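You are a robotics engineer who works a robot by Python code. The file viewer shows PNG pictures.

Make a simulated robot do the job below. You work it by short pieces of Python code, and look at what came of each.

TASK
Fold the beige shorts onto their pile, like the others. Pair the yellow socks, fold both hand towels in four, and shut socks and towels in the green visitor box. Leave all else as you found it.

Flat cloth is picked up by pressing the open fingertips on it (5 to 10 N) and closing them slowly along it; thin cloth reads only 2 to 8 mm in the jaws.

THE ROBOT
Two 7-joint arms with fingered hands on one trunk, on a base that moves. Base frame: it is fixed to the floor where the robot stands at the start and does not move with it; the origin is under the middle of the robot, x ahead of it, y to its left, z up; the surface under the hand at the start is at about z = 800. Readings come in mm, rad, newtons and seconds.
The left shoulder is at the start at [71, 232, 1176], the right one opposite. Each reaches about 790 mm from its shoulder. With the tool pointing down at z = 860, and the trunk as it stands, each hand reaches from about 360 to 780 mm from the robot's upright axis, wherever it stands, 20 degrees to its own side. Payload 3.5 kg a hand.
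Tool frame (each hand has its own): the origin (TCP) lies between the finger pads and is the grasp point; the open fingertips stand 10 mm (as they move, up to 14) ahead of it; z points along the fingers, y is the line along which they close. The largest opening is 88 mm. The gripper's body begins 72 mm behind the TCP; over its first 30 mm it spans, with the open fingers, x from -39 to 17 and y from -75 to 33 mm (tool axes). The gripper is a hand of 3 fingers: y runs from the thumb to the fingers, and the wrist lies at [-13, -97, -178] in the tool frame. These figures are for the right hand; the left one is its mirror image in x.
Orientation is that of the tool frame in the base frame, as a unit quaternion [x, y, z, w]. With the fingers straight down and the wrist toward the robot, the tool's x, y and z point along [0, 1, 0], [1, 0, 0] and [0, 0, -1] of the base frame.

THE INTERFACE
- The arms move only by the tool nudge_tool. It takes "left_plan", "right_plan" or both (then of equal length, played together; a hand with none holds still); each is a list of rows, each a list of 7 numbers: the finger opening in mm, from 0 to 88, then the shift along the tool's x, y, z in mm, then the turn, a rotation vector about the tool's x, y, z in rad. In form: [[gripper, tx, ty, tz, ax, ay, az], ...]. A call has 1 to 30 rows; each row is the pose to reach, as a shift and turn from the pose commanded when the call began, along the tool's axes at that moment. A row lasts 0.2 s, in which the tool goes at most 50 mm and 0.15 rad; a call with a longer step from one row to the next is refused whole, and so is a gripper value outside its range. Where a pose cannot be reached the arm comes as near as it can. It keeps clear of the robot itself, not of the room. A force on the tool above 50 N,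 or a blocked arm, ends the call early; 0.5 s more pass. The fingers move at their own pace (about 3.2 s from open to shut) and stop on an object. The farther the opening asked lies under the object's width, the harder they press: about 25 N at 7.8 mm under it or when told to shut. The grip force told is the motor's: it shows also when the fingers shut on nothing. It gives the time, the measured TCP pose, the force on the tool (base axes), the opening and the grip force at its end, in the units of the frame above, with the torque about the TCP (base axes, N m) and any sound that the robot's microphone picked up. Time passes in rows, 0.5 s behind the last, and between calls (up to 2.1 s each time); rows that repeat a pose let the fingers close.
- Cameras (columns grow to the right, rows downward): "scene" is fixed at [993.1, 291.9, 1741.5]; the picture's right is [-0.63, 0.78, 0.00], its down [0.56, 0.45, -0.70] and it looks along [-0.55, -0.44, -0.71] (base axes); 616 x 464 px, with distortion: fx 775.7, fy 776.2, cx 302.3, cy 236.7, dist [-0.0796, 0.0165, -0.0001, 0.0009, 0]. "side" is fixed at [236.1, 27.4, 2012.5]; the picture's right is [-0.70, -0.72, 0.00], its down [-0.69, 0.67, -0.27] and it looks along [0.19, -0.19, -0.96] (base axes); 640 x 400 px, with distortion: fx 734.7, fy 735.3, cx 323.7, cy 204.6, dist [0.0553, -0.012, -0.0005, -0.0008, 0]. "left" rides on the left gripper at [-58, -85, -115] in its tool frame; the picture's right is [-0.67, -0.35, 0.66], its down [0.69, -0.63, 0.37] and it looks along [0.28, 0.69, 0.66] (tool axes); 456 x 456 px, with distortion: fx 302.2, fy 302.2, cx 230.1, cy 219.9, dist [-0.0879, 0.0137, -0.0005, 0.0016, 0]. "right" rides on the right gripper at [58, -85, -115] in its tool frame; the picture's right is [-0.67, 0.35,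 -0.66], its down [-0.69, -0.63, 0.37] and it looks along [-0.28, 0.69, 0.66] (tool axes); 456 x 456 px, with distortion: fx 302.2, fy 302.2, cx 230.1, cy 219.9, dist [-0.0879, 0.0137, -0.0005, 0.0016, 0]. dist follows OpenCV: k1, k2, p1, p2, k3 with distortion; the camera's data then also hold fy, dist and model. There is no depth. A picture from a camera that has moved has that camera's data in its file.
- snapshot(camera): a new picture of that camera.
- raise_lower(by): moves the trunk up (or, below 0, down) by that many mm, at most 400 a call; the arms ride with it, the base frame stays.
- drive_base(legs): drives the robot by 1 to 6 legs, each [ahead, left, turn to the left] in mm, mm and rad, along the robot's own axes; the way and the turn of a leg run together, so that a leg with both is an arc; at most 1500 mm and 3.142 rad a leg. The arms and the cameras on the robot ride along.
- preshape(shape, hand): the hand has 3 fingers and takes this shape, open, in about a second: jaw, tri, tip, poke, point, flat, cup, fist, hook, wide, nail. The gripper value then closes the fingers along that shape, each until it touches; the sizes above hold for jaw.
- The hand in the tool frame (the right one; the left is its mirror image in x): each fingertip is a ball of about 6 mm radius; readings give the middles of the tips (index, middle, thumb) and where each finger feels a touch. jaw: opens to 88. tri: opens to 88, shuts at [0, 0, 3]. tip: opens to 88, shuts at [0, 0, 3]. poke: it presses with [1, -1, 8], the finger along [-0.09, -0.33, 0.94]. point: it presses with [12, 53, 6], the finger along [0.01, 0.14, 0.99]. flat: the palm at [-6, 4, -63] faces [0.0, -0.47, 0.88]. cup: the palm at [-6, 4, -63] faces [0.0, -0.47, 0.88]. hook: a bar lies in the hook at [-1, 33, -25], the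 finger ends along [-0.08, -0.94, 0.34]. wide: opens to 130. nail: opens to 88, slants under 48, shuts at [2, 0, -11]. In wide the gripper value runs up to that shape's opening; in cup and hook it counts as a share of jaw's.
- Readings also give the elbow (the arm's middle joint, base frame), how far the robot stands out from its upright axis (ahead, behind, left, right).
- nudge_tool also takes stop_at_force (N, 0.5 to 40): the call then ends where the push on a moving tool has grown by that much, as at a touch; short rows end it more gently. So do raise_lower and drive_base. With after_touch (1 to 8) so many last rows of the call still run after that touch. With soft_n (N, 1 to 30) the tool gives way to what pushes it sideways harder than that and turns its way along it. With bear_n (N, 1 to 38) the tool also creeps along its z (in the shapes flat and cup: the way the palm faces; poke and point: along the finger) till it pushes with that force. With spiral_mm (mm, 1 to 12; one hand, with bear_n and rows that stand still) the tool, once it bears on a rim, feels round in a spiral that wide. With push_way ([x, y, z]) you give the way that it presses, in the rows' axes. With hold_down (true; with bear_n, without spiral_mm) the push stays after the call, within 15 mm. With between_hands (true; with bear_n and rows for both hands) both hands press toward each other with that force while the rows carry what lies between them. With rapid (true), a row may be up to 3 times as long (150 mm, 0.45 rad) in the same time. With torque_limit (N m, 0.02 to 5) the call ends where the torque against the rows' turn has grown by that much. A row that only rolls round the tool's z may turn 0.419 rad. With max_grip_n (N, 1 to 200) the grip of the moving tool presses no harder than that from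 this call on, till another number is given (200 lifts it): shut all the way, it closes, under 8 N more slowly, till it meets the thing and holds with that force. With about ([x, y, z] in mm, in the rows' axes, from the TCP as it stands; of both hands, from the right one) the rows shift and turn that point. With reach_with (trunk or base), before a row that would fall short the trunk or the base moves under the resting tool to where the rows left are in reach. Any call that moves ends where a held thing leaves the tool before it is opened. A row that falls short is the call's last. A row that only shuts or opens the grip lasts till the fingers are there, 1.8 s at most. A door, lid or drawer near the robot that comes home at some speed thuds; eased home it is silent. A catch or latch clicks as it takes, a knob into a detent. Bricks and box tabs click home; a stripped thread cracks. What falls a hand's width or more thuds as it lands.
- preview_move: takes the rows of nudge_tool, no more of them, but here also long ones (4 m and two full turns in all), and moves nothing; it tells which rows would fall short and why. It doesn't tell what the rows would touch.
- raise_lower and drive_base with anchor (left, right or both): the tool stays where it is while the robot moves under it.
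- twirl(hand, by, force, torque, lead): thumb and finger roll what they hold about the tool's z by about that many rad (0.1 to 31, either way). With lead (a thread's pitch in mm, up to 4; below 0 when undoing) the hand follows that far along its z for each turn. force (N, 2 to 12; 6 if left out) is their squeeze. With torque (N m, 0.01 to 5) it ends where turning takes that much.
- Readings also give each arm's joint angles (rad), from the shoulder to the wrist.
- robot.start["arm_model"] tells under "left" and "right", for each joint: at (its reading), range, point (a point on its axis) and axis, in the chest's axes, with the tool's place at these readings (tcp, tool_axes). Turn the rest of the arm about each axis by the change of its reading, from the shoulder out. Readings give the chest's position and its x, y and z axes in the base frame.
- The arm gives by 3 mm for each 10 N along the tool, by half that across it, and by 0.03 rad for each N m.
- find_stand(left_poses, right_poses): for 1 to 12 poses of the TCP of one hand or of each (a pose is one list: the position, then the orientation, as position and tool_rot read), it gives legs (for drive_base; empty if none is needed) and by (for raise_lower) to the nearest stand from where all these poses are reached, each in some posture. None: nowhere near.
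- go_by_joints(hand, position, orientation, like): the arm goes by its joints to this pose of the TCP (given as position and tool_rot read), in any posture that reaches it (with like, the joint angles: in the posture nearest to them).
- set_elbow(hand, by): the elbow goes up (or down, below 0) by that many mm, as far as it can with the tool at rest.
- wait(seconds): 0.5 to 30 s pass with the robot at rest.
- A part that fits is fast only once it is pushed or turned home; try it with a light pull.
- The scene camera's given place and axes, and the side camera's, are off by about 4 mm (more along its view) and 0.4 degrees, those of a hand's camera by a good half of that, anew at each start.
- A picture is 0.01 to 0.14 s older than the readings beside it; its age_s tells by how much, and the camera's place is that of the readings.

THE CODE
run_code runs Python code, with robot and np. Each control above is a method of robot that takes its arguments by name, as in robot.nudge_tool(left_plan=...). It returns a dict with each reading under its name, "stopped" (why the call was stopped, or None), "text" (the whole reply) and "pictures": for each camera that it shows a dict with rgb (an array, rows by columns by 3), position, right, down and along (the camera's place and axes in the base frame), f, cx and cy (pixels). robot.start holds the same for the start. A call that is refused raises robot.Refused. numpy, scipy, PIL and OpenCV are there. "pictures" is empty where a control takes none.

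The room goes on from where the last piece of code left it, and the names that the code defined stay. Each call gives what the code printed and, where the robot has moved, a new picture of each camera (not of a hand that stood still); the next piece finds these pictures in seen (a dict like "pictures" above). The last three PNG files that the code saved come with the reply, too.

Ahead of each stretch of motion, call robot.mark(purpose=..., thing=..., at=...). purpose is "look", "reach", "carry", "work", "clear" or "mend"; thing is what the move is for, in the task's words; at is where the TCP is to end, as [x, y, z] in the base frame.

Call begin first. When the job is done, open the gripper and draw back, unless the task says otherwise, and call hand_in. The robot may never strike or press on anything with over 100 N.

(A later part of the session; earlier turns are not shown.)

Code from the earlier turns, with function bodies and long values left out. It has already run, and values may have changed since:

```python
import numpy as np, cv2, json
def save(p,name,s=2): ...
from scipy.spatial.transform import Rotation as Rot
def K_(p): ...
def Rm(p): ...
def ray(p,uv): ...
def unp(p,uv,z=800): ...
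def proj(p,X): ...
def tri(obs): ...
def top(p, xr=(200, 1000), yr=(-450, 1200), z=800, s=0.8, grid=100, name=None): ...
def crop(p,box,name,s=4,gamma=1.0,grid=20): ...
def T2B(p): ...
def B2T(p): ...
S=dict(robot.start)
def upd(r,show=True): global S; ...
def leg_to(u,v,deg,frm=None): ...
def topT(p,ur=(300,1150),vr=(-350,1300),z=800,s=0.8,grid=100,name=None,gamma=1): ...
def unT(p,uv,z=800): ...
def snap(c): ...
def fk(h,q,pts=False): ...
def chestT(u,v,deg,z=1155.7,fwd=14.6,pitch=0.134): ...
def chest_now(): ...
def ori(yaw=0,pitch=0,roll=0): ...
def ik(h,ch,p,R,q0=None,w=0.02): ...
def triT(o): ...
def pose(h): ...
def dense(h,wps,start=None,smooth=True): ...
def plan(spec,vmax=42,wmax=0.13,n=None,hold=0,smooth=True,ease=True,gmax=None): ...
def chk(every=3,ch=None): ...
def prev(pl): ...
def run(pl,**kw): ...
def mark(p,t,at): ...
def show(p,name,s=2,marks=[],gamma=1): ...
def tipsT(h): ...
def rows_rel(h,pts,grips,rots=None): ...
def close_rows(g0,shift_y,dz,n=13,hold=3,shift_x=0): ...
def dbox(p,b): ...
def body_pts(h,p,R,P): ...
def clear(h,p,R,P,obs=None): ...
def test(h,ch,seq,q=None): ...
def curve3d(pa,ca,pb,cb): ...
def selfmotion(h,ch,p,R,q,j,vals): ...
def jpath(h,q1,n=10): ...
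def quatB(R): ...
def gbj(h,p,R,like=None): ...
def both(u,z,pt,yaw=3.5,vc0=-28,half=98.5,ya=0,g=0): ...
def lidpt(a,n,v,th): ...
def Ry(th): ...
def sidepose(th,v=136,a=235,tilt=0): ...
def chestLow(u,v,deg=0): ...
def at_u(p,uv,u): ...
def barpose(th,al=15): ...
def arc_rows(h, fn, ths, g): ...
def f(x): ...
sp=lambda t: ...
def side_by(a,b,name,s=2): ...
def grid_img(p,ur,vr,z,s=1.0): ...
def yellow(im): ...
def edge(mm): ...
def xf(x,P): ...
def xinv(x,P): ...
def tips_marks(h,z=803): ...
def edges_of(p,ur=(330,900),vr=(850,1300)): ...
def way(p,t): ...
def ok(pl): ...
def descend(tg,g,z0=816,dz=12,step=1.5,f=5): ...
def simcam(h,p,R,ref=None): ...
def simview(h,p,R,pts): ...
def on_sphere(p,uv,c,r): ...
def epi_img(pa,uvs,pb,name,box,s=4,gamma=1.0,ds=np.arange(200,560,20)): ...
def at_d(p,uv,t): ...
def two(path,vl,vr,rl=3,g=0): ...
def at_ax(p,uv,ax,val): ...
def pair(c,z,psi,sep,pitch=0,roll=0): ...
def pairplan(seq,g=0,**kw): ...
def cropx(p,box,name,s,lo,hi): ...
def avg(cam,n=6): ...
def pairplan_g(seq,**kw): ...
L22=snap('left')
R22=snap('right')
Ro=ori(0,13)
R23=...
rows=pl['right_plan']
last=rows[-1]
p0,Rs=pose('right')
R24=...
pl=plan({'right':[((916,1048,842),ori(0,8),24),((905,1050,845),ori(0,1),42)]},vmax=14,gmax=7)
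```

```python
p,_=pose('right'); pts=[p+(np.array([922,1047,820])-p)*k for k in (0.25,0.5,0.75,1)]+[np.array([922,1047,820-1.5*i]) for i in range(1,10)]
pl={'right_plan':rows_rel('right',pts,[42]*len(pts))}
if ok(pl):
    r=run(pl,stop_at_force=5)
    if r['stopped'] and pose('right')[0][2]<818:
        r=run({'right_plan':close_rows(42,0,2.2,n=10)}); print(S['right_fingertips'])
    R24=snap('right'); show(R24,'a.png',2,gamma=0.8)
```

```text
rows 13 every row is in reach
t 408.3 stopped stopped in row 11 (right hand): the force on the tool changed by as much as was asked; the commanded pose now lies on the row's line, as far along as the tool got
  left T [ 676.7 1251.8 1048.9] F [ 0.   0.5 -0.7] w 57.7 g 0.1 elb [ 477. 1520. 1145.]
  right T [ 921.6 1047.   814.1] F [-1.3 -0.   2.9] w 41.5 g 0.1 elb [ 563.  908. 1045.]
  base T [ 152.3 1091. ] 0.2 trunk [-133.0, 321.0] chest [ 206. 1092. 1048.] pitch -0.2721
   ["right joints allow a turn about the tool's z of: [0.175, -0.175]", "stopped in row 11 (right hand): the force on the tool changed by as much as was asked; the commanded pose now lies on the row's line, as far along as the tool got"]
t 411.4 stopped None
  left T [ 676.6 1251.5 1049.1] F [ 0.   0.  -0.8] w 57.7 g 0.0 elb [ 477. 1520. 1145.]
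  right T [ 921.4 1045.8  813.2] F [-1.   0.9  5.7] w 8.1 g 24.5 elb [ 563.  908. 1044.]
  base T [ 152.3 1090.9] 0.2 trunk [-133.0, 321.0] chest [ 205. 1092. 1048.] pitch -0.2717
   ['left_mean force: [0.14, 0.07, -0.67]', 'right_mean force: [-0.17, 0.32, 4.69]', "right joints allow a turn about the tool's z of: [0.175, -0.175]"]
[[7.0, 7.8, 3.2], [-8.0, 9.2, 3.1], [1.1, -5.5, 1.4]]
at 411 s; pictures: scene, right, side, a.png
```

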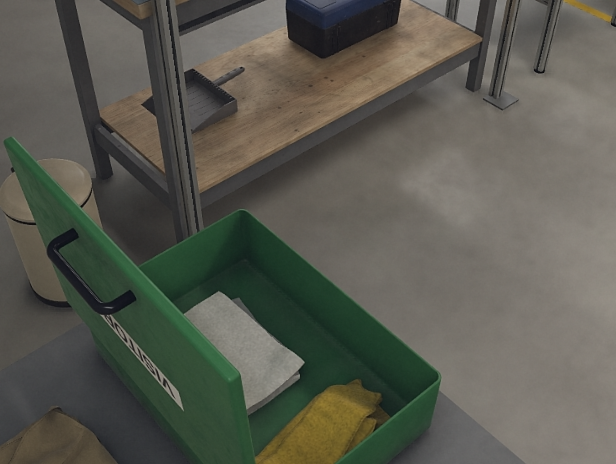

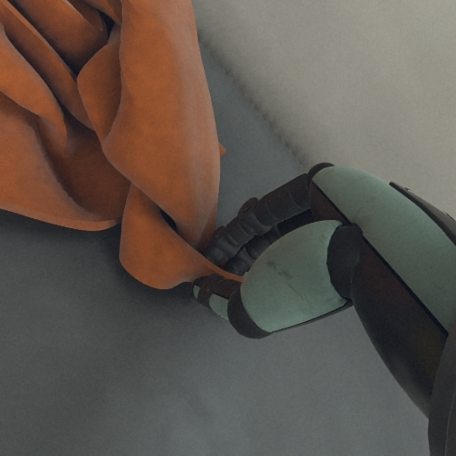

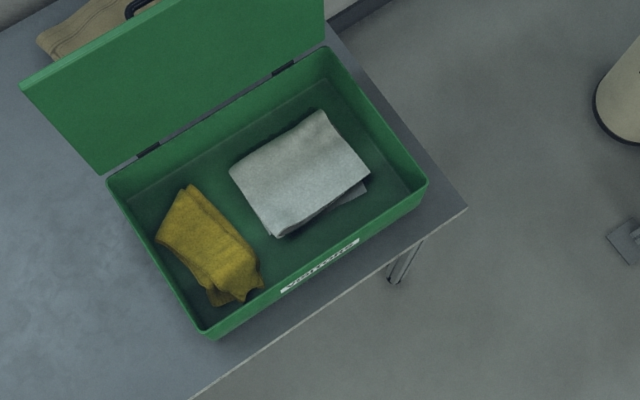

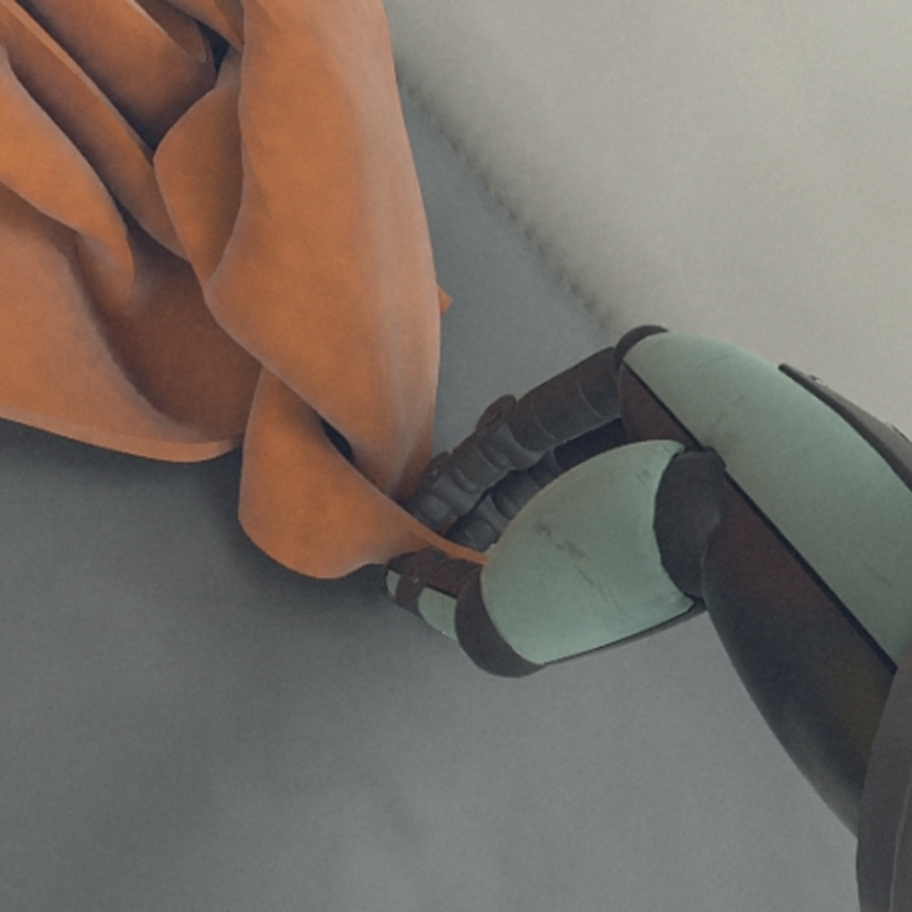

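```python
pR,RR=pose('right'); pL,RL=pose('left')
pl=plan({'right':[(pR+[-15,-4,60],ori(0,4),0),((830,1000,1020),ori(0,9),0),((735,935,1212),ori(0,15),0)],
         'left':[(pL+[-2,-3,1],ori(-8,1,-1),58),((672,1240,1050),ori(-30,6,-8),58),((667,1228,1055),ori(-58,12,-15),58)]},vmax=30)
if ok(pl):
    mark('work','orange hand towel (lift it by the corner)',(735,935,1212))
    r=run(pl); L26=snap('left'); R26=snap('right'); crop(L26,(140,0,400,320),'a.png',3,0.8); show(R26,'b.png',2,gamma=0.8)
```

```text
rows 18 every row is in reach
t 415.5 stopped None
  left T [ 667.5 1227.8 1054.4] F [ 0.3  0.5 -1.1] w 57.4 g 0.0 elb [ 476. 1541. 1047.]
  right T [ 733.5  935.8 1210.1] F [-0.1  1.7 -0.5] w 4.5 g 24.7 elb [ 411.  710. 1283.]
  base T [ 152.3 1091. ] 0.2 trunk [-133.0, 321.0] chest [ 206. 1092. 1048.] pitch -0.2721
   ["left joints allow a turn about the tool's z of: [0.698, -2.443]", "right joints allow a turn about the tool's z of: [1.92, -0.349]"]
at 416 s; pictures: scene, right, left, side, a.png, b.png
```

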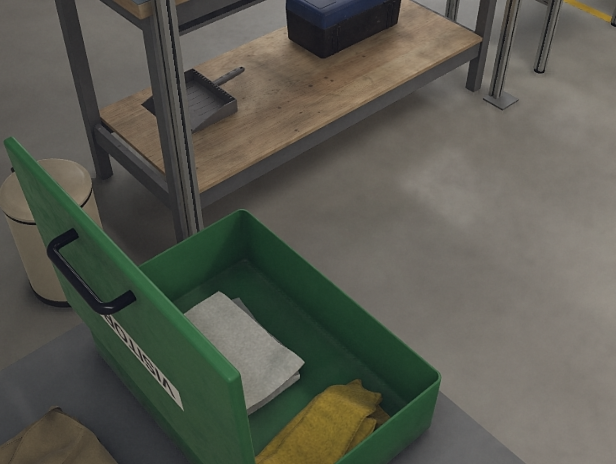

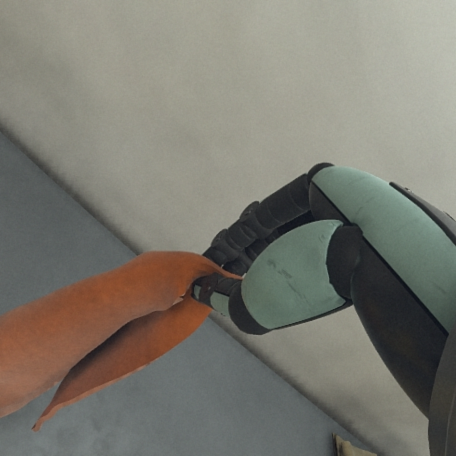

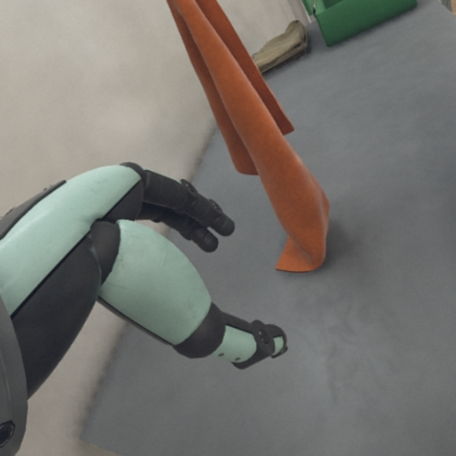

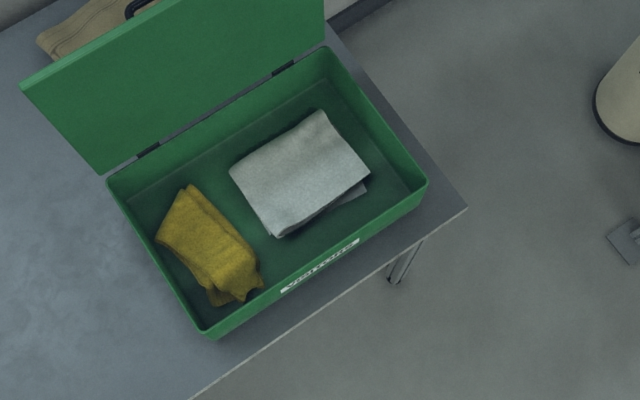

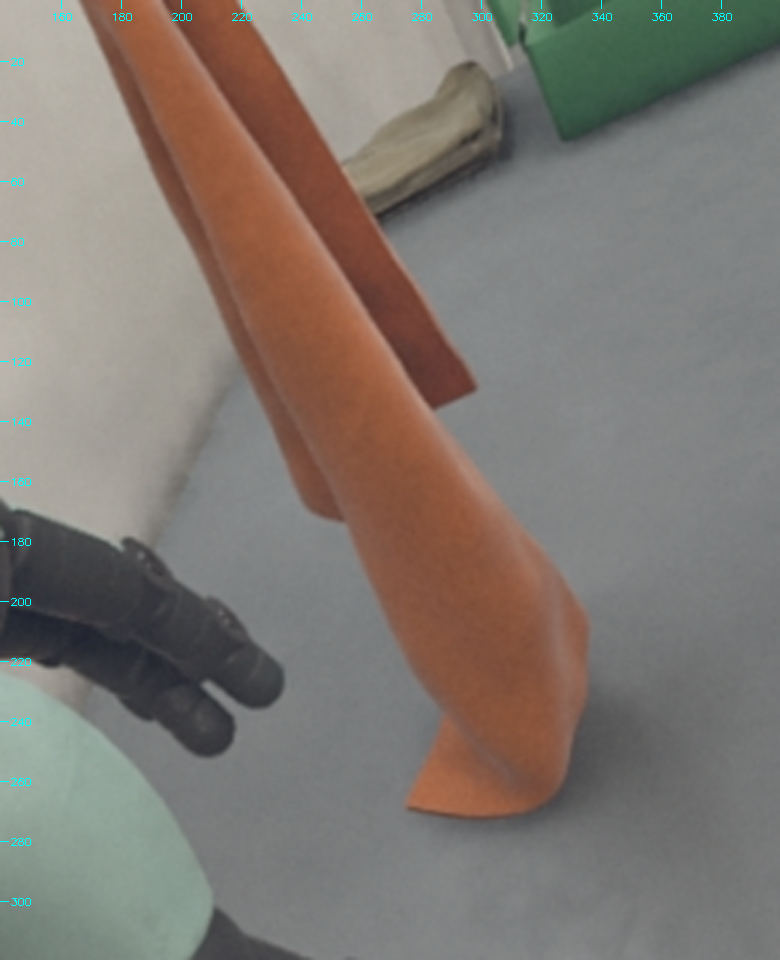

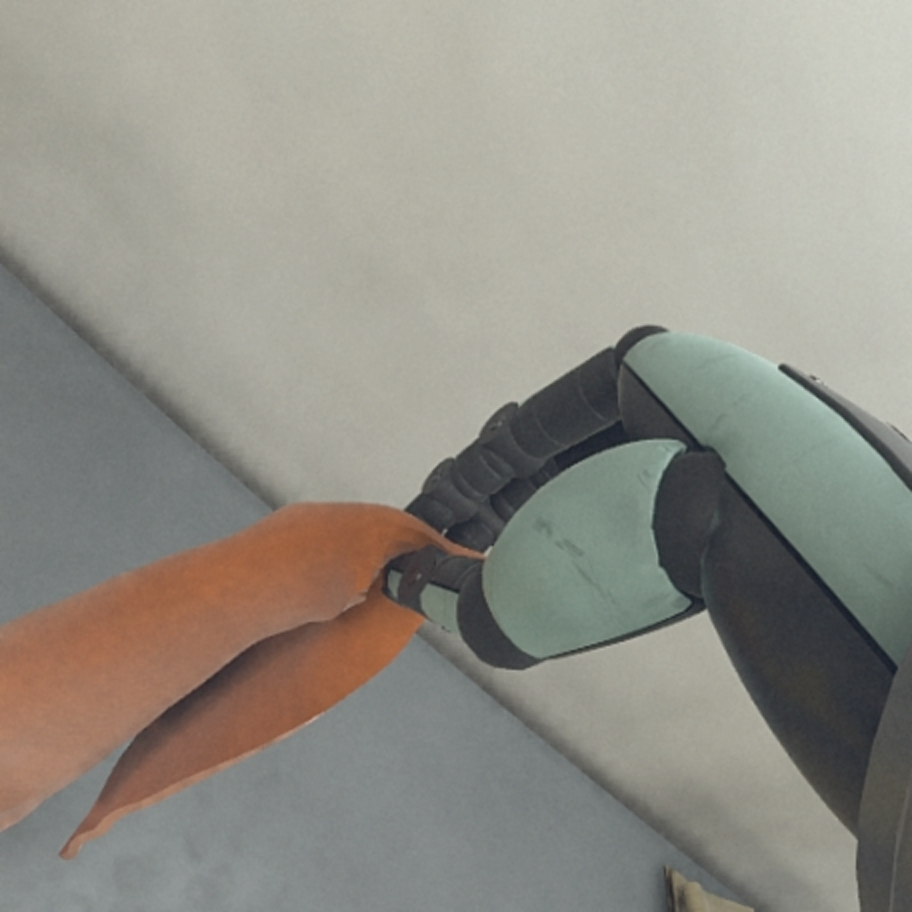

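```python
L27=avg('left',3); R27=avg('right',3)
for q in (L27,R27): q['rgb']=q['rgb'].astype(np.uint8)
crop(L27,(200,60,360,290),'a.png',4,0.7); crop(R27,(0,230,240,456),'b.png',4,0.7)
A=pose('right')[0]
print(triT([(L27,(298,129)),(R27,(33,428))]), 'D',unT(L27,(276,268),804))
epi_img(L27,[(298,129),(284,135),(336,208),(243,170),(270,85)],R27,'c.png',(0,230,240,456),4,0.7,ds=np.arange(340,600,20))
```

```text
(array([704.6, 911.1, 955.4]), [0.0, 0.0]) D [ 796.63020054 1034.57094694  804.        ]
at 419 s; pictures: a.png, b.png, c.png
```

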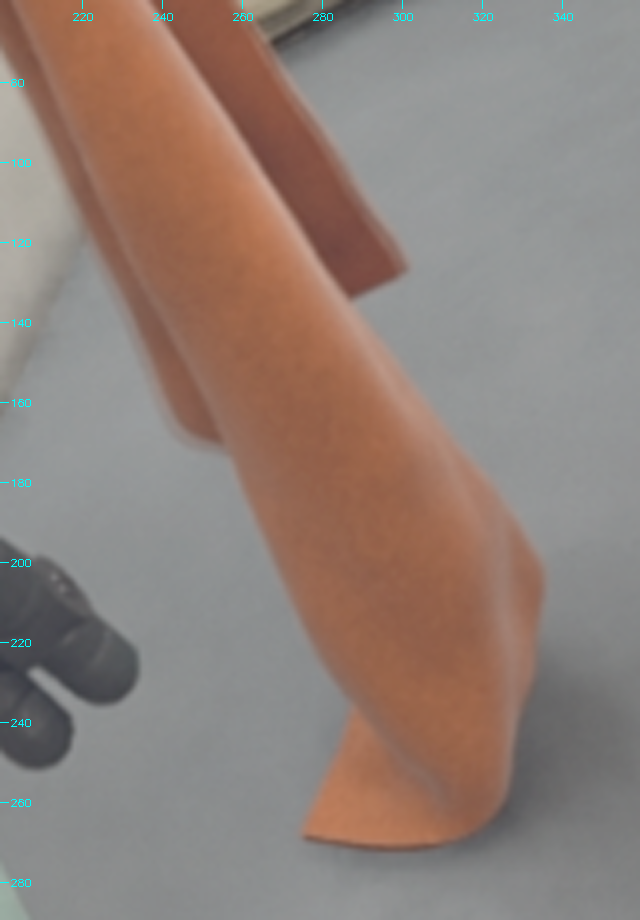

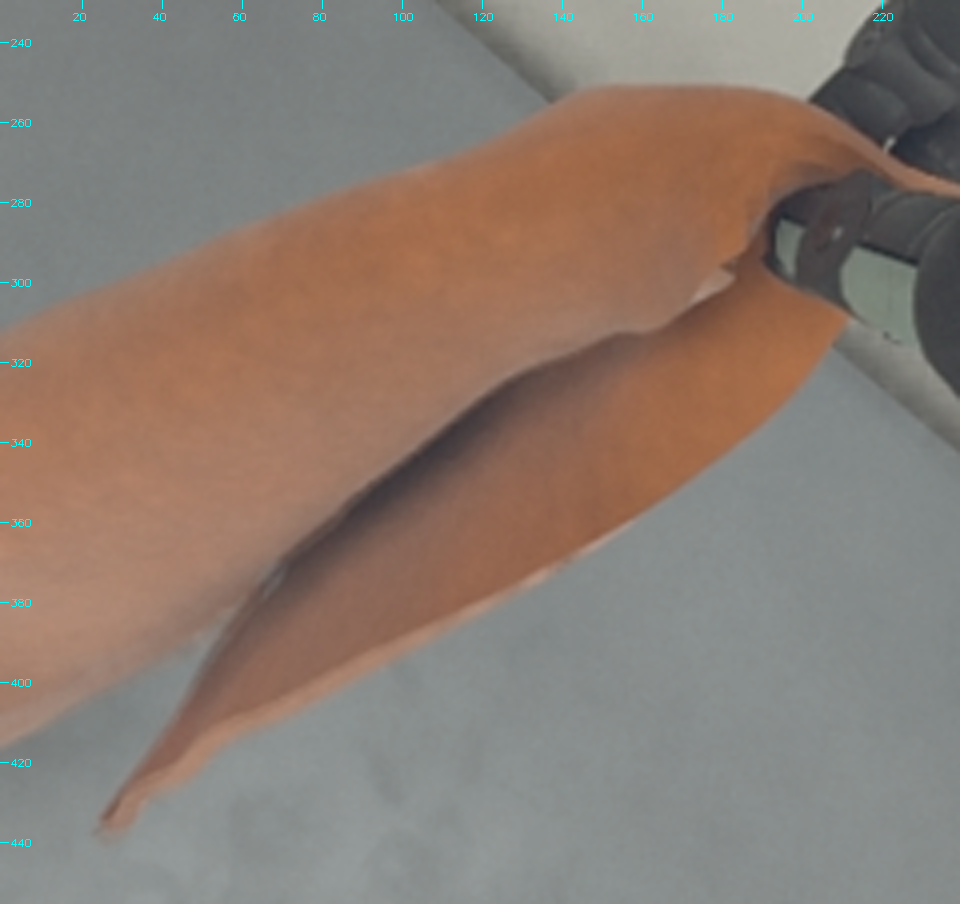

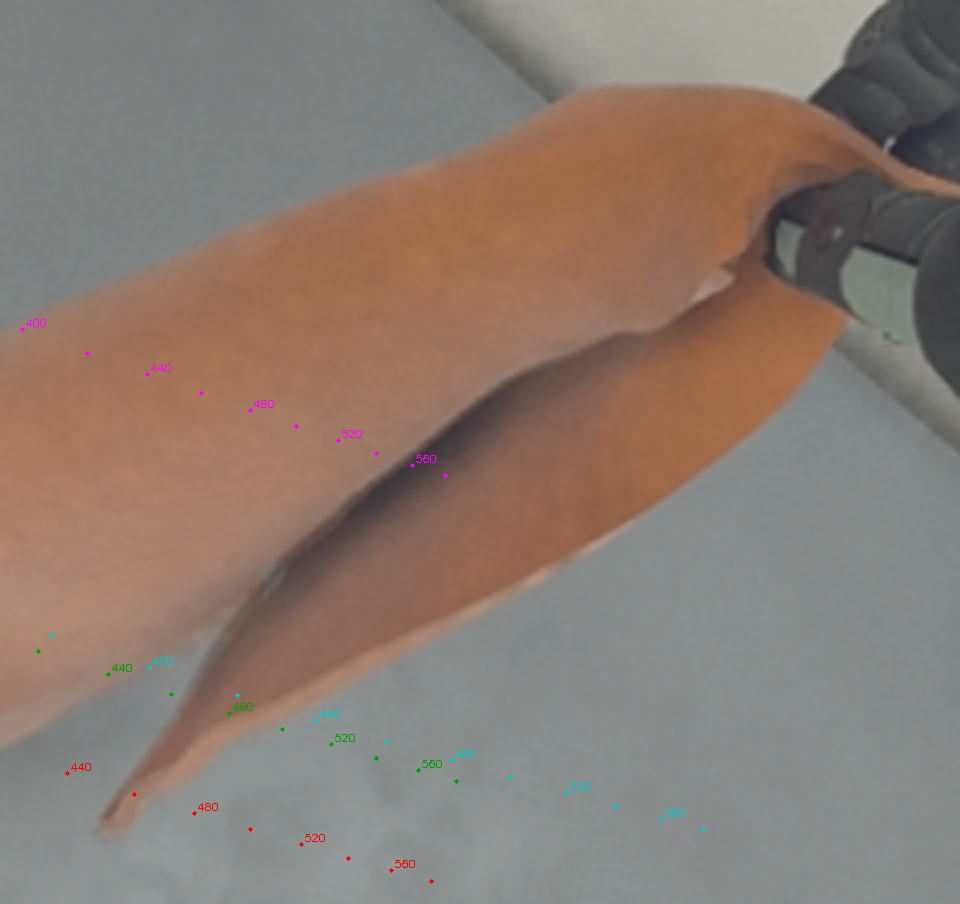

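```python
Cc=triT([(L27,(301.5,126)),(R27,(25,437))]); print(Cc)
ch=chest_now()
for yw in (-60,-75):
    Rz=Rot.from_euler('z',yw,degrees=True).as_matrix(); A2=np.array([735,935,1245.])
    C2=A2+Rz@(Cc[0]-A); print(yw,C2.round())
    test('right',ch,[(A2,ori(yw,10))])
    R=ori(90+yw-10,0,-65); test('left',ch,[(C2+[0,0,20]-R[:,2]*80,R),(C2+[0,0,20]+R[:,2]*20,R)])
    print(simview('left',C2+[0,0,20]-R[:,2]*110,R,[C2,C2+[0,0,100]]))
pR,RR=pose('right')
pl=plan({'right':[((735,935,1245),ori(-70,10),0)]},wmax=0.09); ok(pl); chk(4)
```

```text
(array([696.1, 914. , 959.2]), [1.2, 1.2])
-60 [697. 957. 994.]
right [ 735.  935. 1245.] err 0.0 0.0 [ 2.84  0.59 -2.25  0.94 -2.05  2.25 -2.46] el [ 433.  884. 1319.] wr [ 661. 1038. 1403.] {}
left [ 672.60595824 1024.63520836 1047.90946094] err 0.0 0.0 [ 1.19  0.19 -0.43  2.17  0.88 -2.01  2.48] el [ 512. 1312.  876.] wr [ 525. 1148. 1112.] {'table': (21, 'upper1.0')}
left [ 703.60351017  939.4701344  1005.64763477] err 0.0 0.0 [ 1.26  0.12 -0.63  1.86  0.6  -1.69  2.47] el [ 515. 1281.  887.] wr [ 556. 1063. 1069.] {'table': (31, 'upper1.0')}
[[321.0, 327.0], [401.0, 231.0]]
-75 [704. 966. 994.]
right [ 735.  935. 1245.] err 0.0 0.0 [ 2.77  0.4  -2.46  0.63 -2.09  2.52 -2.64] el [ 454.  933. 1293.] wr [ 690. 1054. 1403.] {}
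left [ 697.9312827  1037.72972901 1047.90946094] err 0.0 0.0 [ 1.21  0.43 -0.38  2.04  1.12 -1.57  2.14] el [ 523. 1379.  901.] wr [ 587. 1195. 1112.] {'table': (54, 'upper1.0')}
left [ 705.83027553  947.44382778 1005.64763477] err 0.0 0.0 [ 1.24  0.23 -0.55  1.84  0.83 -1.42  2.13] el [ 521. 1316.  889.] wr [ 595. 1105. 1069.] {'table': (33, 'upper1.0')}
[[321.0, 327.0], [401.0, 231.0]]
rows 16 every row is in reach
right 0 [ 734.  936. 1211.] err 0.0 [ 2.72  1.19 -1.81  1.63 -1.96  1.47 -2.55] el [ 415.  715. 1284.] wr [ 595.  926. 1359.]
right 4 [ 734.  936. 1220.] err 0.0 [ 2.8   1.03 -1.92  1.51 -2.05  1.71 -2.4 ] el [ 416.  758. 1308.] wr [ 602.  969. 1371.]
right 8 [ 734.  935. 1230.] err 0.0 [ 2.85  0.84 -2.05  1.3  -2.07  1.96 -2.34] el [ 421.  815. 1323.] wr [ 624. 1009. 1384.]
right 12 [ 735.  935. 1240.] err 0.0 [ 2.84  0.61 -2.23  0.99 -2.07  2.24 -2.41] el [ 433.  880. 1319.] wr [ 659. 1039. 1397.]
right 15 [ 735.  935. 1245.] err 0.0 [ 2.81  0.47 -2.37  0.76 -2.07  2.42 -2.55] el [ 445.  916. 1305.] wr [ 680. 1049. 1403.]
at 421 s; pictures: scene, side
```

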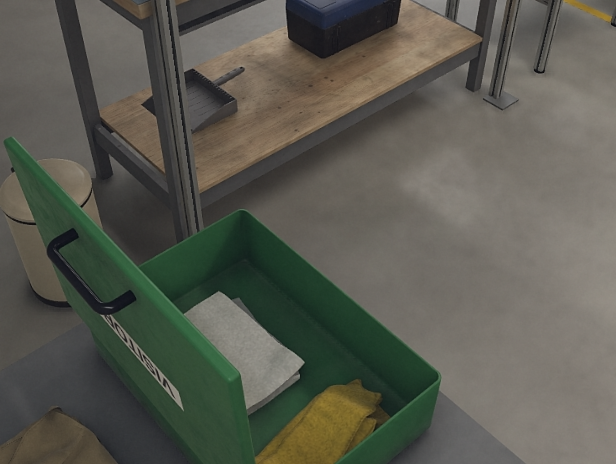

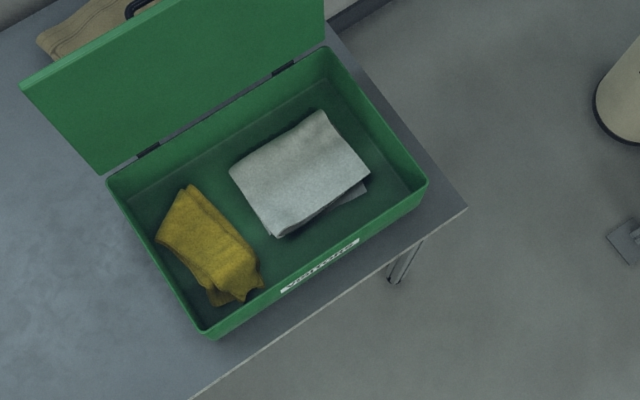

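```python
for P_,o in [((690,920,1230),(-85,5,0)),((690,900,1230),(-85,0,0)),((680,930,1230),(-88,5,10))]:
    pl=plan({'right':[(P_,ori(*o),0)]},wmax=0.09); print(P_,o,end=' '); 
    if ok(pl): chk(30)
    Rz=Rot.from_euler('z',o[0],degrees=True).as_matrix(); C2=np.array(P_)+Rz@(Cc[0]-A)
    R=ori(90+o[0]-15,0,-60); test('left',ch,[(C2+[0,0,20]+R[:,2]*20,R)])
```

```text
(690, 920, 1230) (-85, 5, 0) rows 19 every row is in reach
right 0 [ 733.  936. 1210.] err 0.0 [ 2.72  1.19 -1.81  1.63 -1.96  1.47 -2.55] el [ 415.  714. 1284.] wr [ 594.  926. 1358.]
right 18 [ 690.  920. 1230.] err 0.0 [ 2.9   0.53 -2.48  0.94 -2.03  2.61 -2.43] el [ 423.  900. 1324.] wr [ 668. 1030. 1399.]
left [662.00640111 938.31985718 989.1       ] err 0.0 0.0 [ 1.22  0.24 -0.54  1.86  1.09 -1.4   1.88] el [ 519. 1323.  886.] wr [ 594. 1113. 1067.] {'table': (30, 'upper1.0')}
(690, 900, 1230) (-85, 0, 0) rows 19 every row is in reach
right 0 [ 733.  935. 1210.] err 0.0 [ 2.72  1.19 -1.81  1.63 -1.96  1.47 -2.55] el [ 415.  714. 1284.] wr [ 594.  925. 1359.]
right 18 [ 690.  900. 1230.] err 0.0 [ 2.9   0.62 -2.44  0.97 -2.01  2.58 -2.41] el [ 422.  872. 1327.] wr [ 669.  995. 1408.]
left [662.00640111 918.31985718 989.1       ] err 0.0 0.0 [ 1.25  0.19 -0.56  1.81  1.05 -1.39  1.88] el [ 520. 1305.  888.] wr [ 594. 1093. 1067.] {'table': (33, 'upper1.0')}
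(680, 930, 1230) (-88, 5, 10) rows 19 every row is in reach
right 0 [ 733.  936. 1210.] err 0.0 [ 2.72  1.19 -1.81  1.63 -1.96  1.47 -2.55] el [ 414.  714. 1284.] wr [ 594.  926. 1358.]
right 18 [ 680.  930. 1230.] err 0.0 [ 2.94  0.65 -2.28  1.15 -2.12  2.56 -2.08] el [ 409.  870. 1335.] wr [ 633. 1040. 1394.]
left [653.00355261 949.75982222 989.1       ] err 0.0 0.0 [ 1.21  0.3  -0.54  1.9   1.16 -1.38  1.84] el [ 520. 1339.  887.] wr [ 595. 1128. 1067.] {'table': (32, 'upper1.0')}
at 421 s; pictures: scene, side
```

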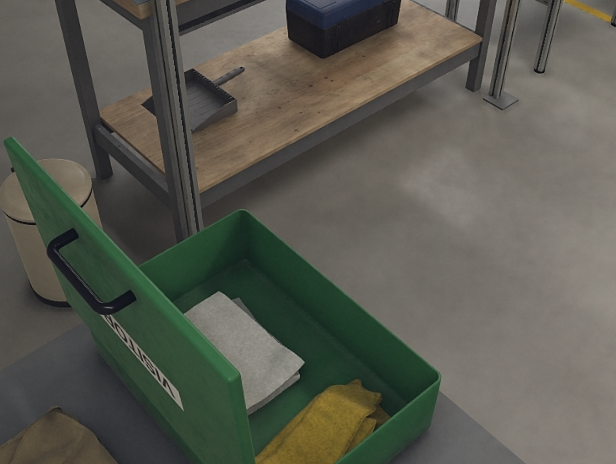

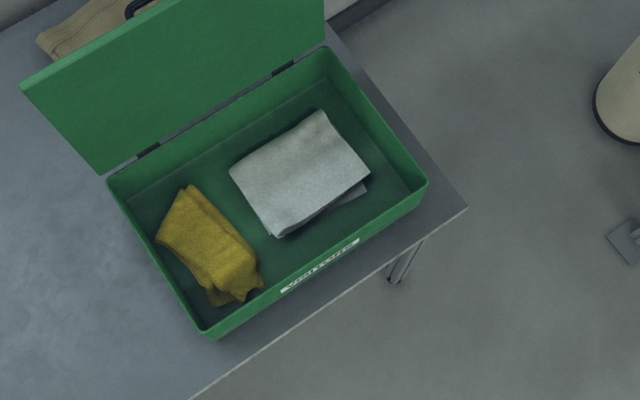

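```python
pl=plan({'right':[((700,925,1238),ori(-82,5,6),0)]},wmax=0.1)
if ok(pl):
    mark('work','orange hand towel (turn its free corner to the left hand)',(700,925,1238))
    r=run(pl); print(S['right_joint angles'])
```

```text
rows 17 every row is in reach
t 425.2 stopped None
  left T [ 667.3 1228.5 1054.4] F [ 0.3  0.1 -1. ] w 57.4 g 0.1 elb [ 476. 1541. 1048.]
  right T [ 700.1  924.9 1237.4] F [-0.5  0.5 -1.3] w 4.3 g 25.2 elb [ 419.  876. 1328.]
  base T [ 152.3 1091. ] 0.2 trunk [-133.0, 321.0] chest [ 205. 1093. 1049.] pitch -0.2711
   ["right joints allow a turn about the tool's z of: [0.175, -1.571]"]
[2.892, 0.616, -2.29, 1.012, -2.15, 2.555, -2.286]
at 425 s; pictures: scene, right, side
```

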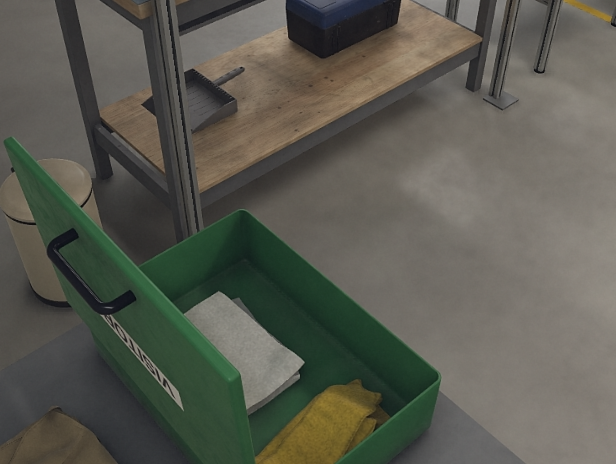

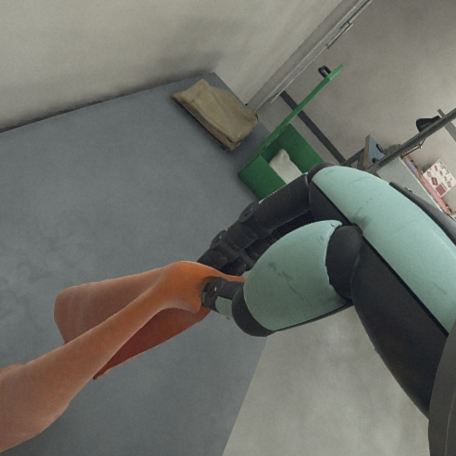

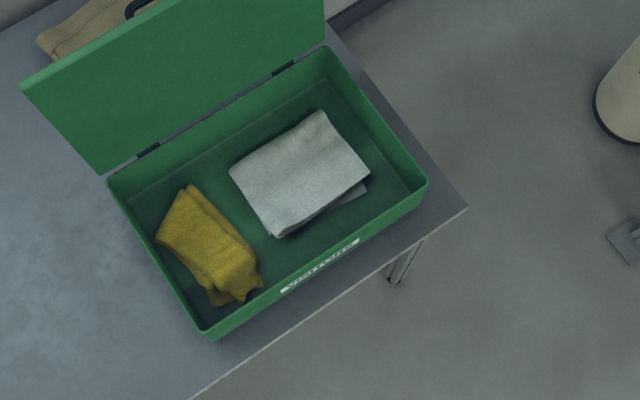

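```python
L28=snap('left'); R28=snap('right'); crop(L28,(170,0,400,300),'a.png',3,0.7); crop(R28,(0,200,260,456),'b.png',4,0.7)
```

```text
at 426 s; pictures: a.png, b.png
```

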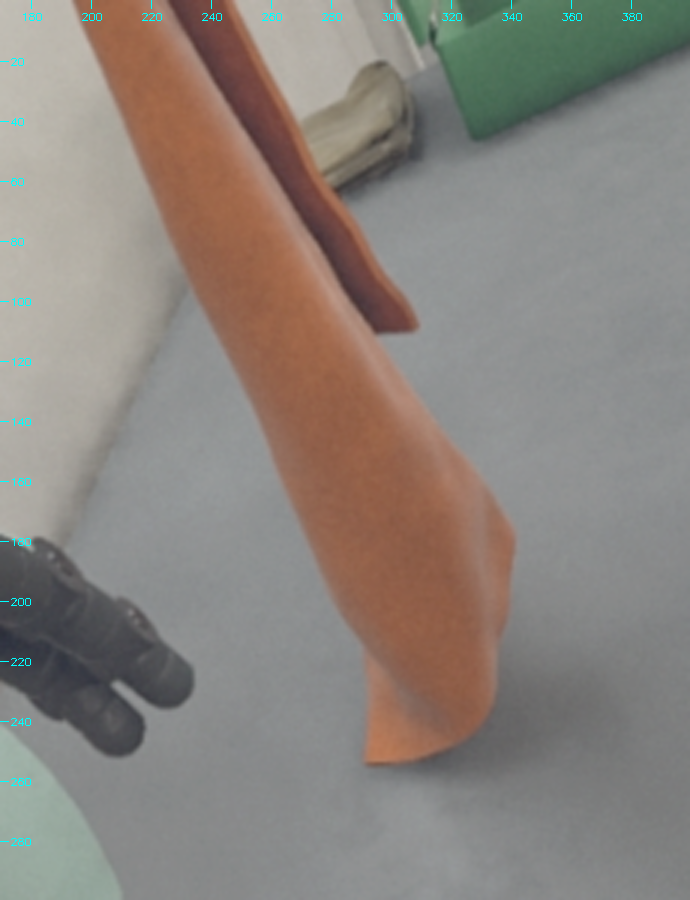

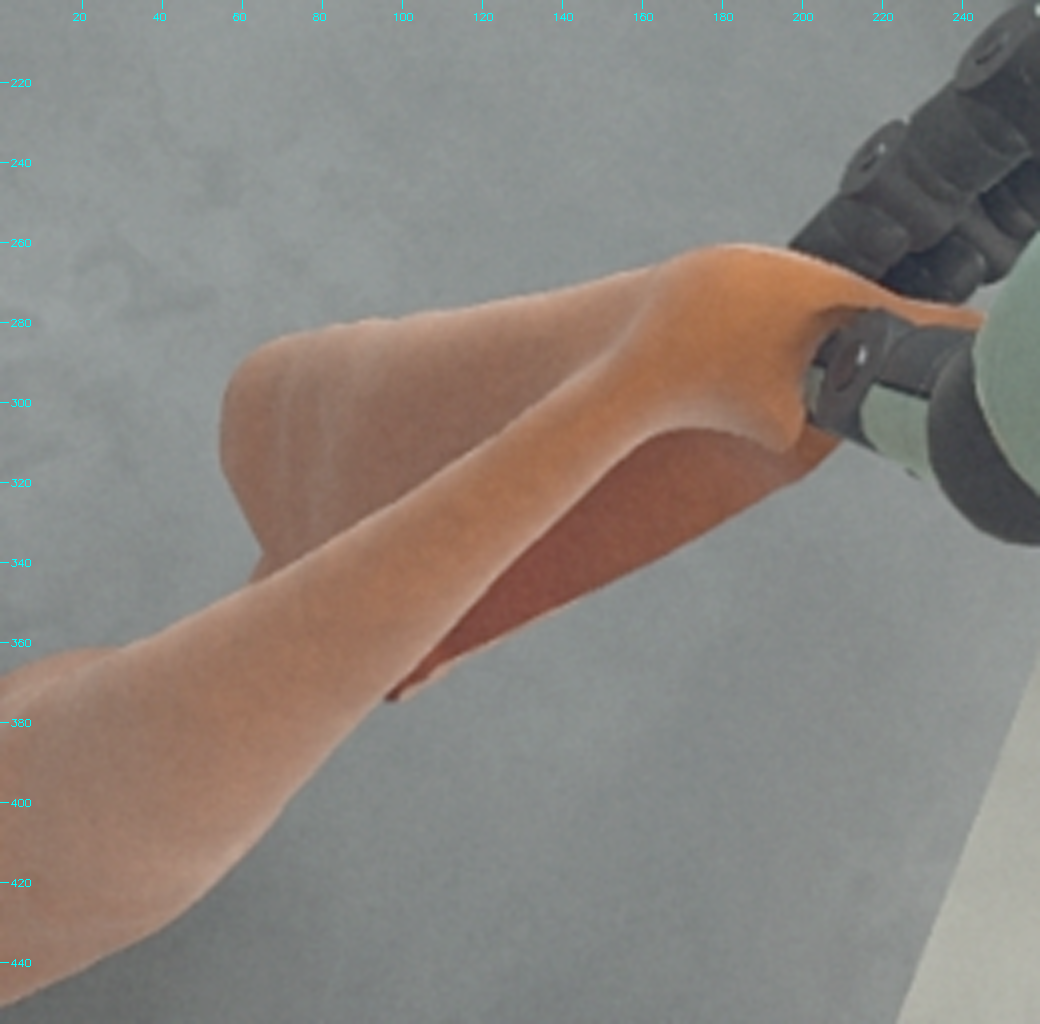

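```python
A=pose('right')[0]
Cc=triT([(L28,(309,108)),(R28,(97,374))]); print(Cc, 'D',unT(L28,(291,254),804).round())
curve3d(L28,[(290,78),(270,48),(253,12)],R28,[(97,374),(110,366),(140,351),(170,335),(200,318),(210,308)])
for uv in [(56,312),(66,338),(70,284)]: print(uv,on_sphere(R28,uv,A,275),on_sphere(R28,uv,A,290))
print('B',on_sphere(L28,(341,181),A,345),on_sphere(L28,(341,181),A,360))
epi_img(L28,[(295,110),(341,181),(300,120)],R28,'c.png',(0,230,240,456),4,0.7,ds=np.arange(300,600,20))
```

```text
(array([677.5, 921.5, 983.1]), [1.6, 1.6]) D [ 773. 1012.  804.]
(290, 78) [ 681.  923. 1032.] 0.1 [109. 366.]
(270, 48) [ 685.  931. 1076.] 0.1 [117. 362.]
(253, 12) [ 685.  929. 1119.] 0.0 [138. 352.]
(56, 312) (array([ 724., 1066., 1472.]), array([760., 899., 970.]), 73) (array([ 723., 1071., 1487.]), array([761., 894., 955.]), 73)
(66, 338) (array([ 733., 1062., 1473.]), array([730., 910., 964.]), 72) (array([ 733., 1067., 1488.]), array([730., 906., 950.]), 72)
(70, 284) (array([ 720., 1075., 1467.]), array([773., 868., 978.]), 67) (array([ 718., 1081., 1481.]), array([774., 862., 964.]), 67)
B (array([ 606., 1224., 1094.]), array([662., 983., 900.]), 307) (array([ 600., 1248., 1113.]), array([668., 960., 881.]), 307)
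at 426 s; pictures: c.png
```

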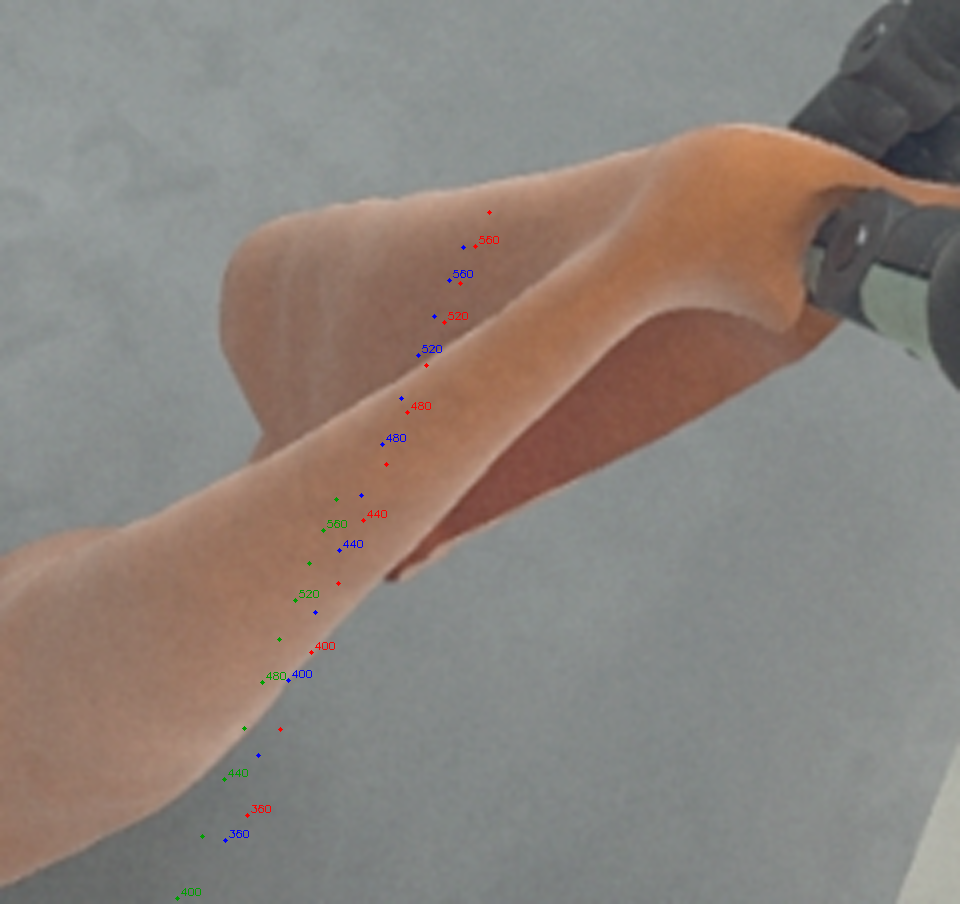

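```python
mark('work','orange hand towel (lift it clear of the table)',(700,925,1298))
r=upd(robot.raise_lower(by=60)); print(S['right_joint angles'])
```

```text
t 427.3 stopped None
  left T [ 667.6 1228.  1113.7] F [-0.3  0.5 -1. ] w 57.4 g 0.1 elb [ 455. 1535. 1123.]
  right T [ 700.9  925.2 1296. ] F [0.6 0.1 0. ] w 4.3 g 25.1 elb [ 401.  911. 1387.]
  base T [ 152.2 1091. ] 0.2 trunk [-193.0, 261.0] chest [ 178. 1093. 1115.] pitch -0.1824
[2.782, 0.468, -2.531, 0.867, -1.777, 2.325, -2.241]
at 427 s; pictures: scene, right, left, side
```

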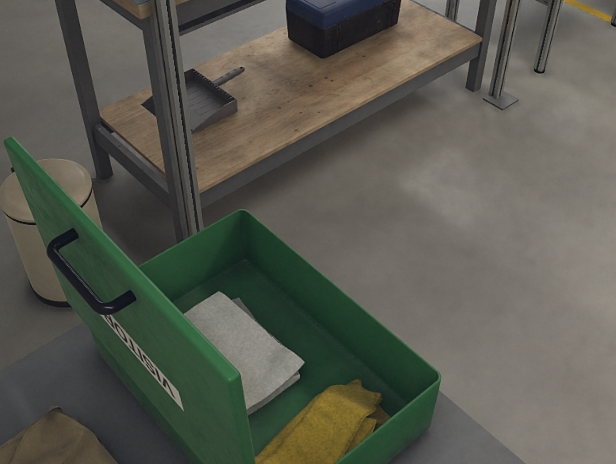

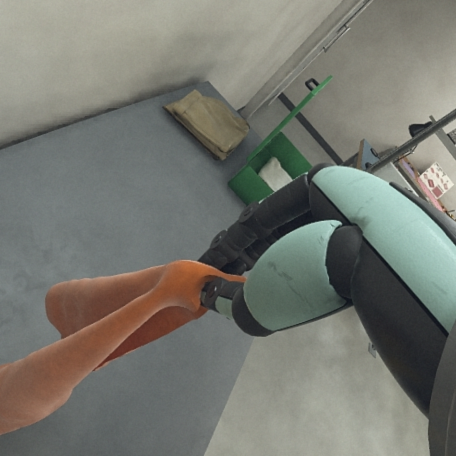

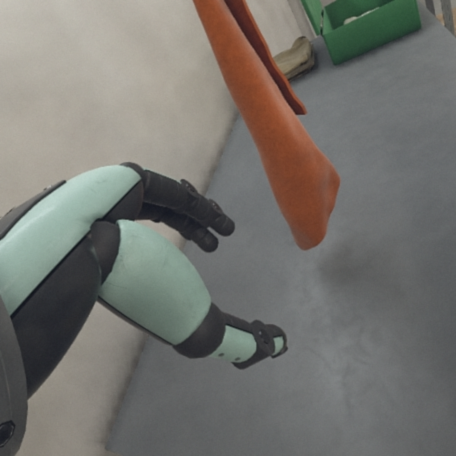

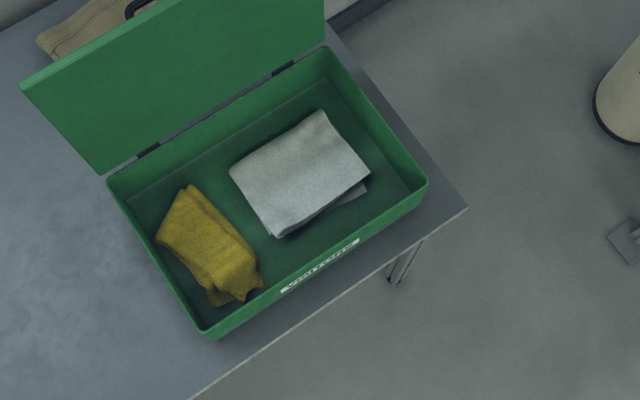

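```python
L29=snap('left'); R29=snap('right'); L30=snap('left'); R30=snap('right')
crop(L29,(170,0,400,300),'a.png',3,0.7); crop(R30,(0,200,260,456),'b.png',4,0.7); crop(L30,(170,0,400,300),'c.png',3,0.7)
```

```text
at 430 s; pictures: a.png, b.png, c.png
```

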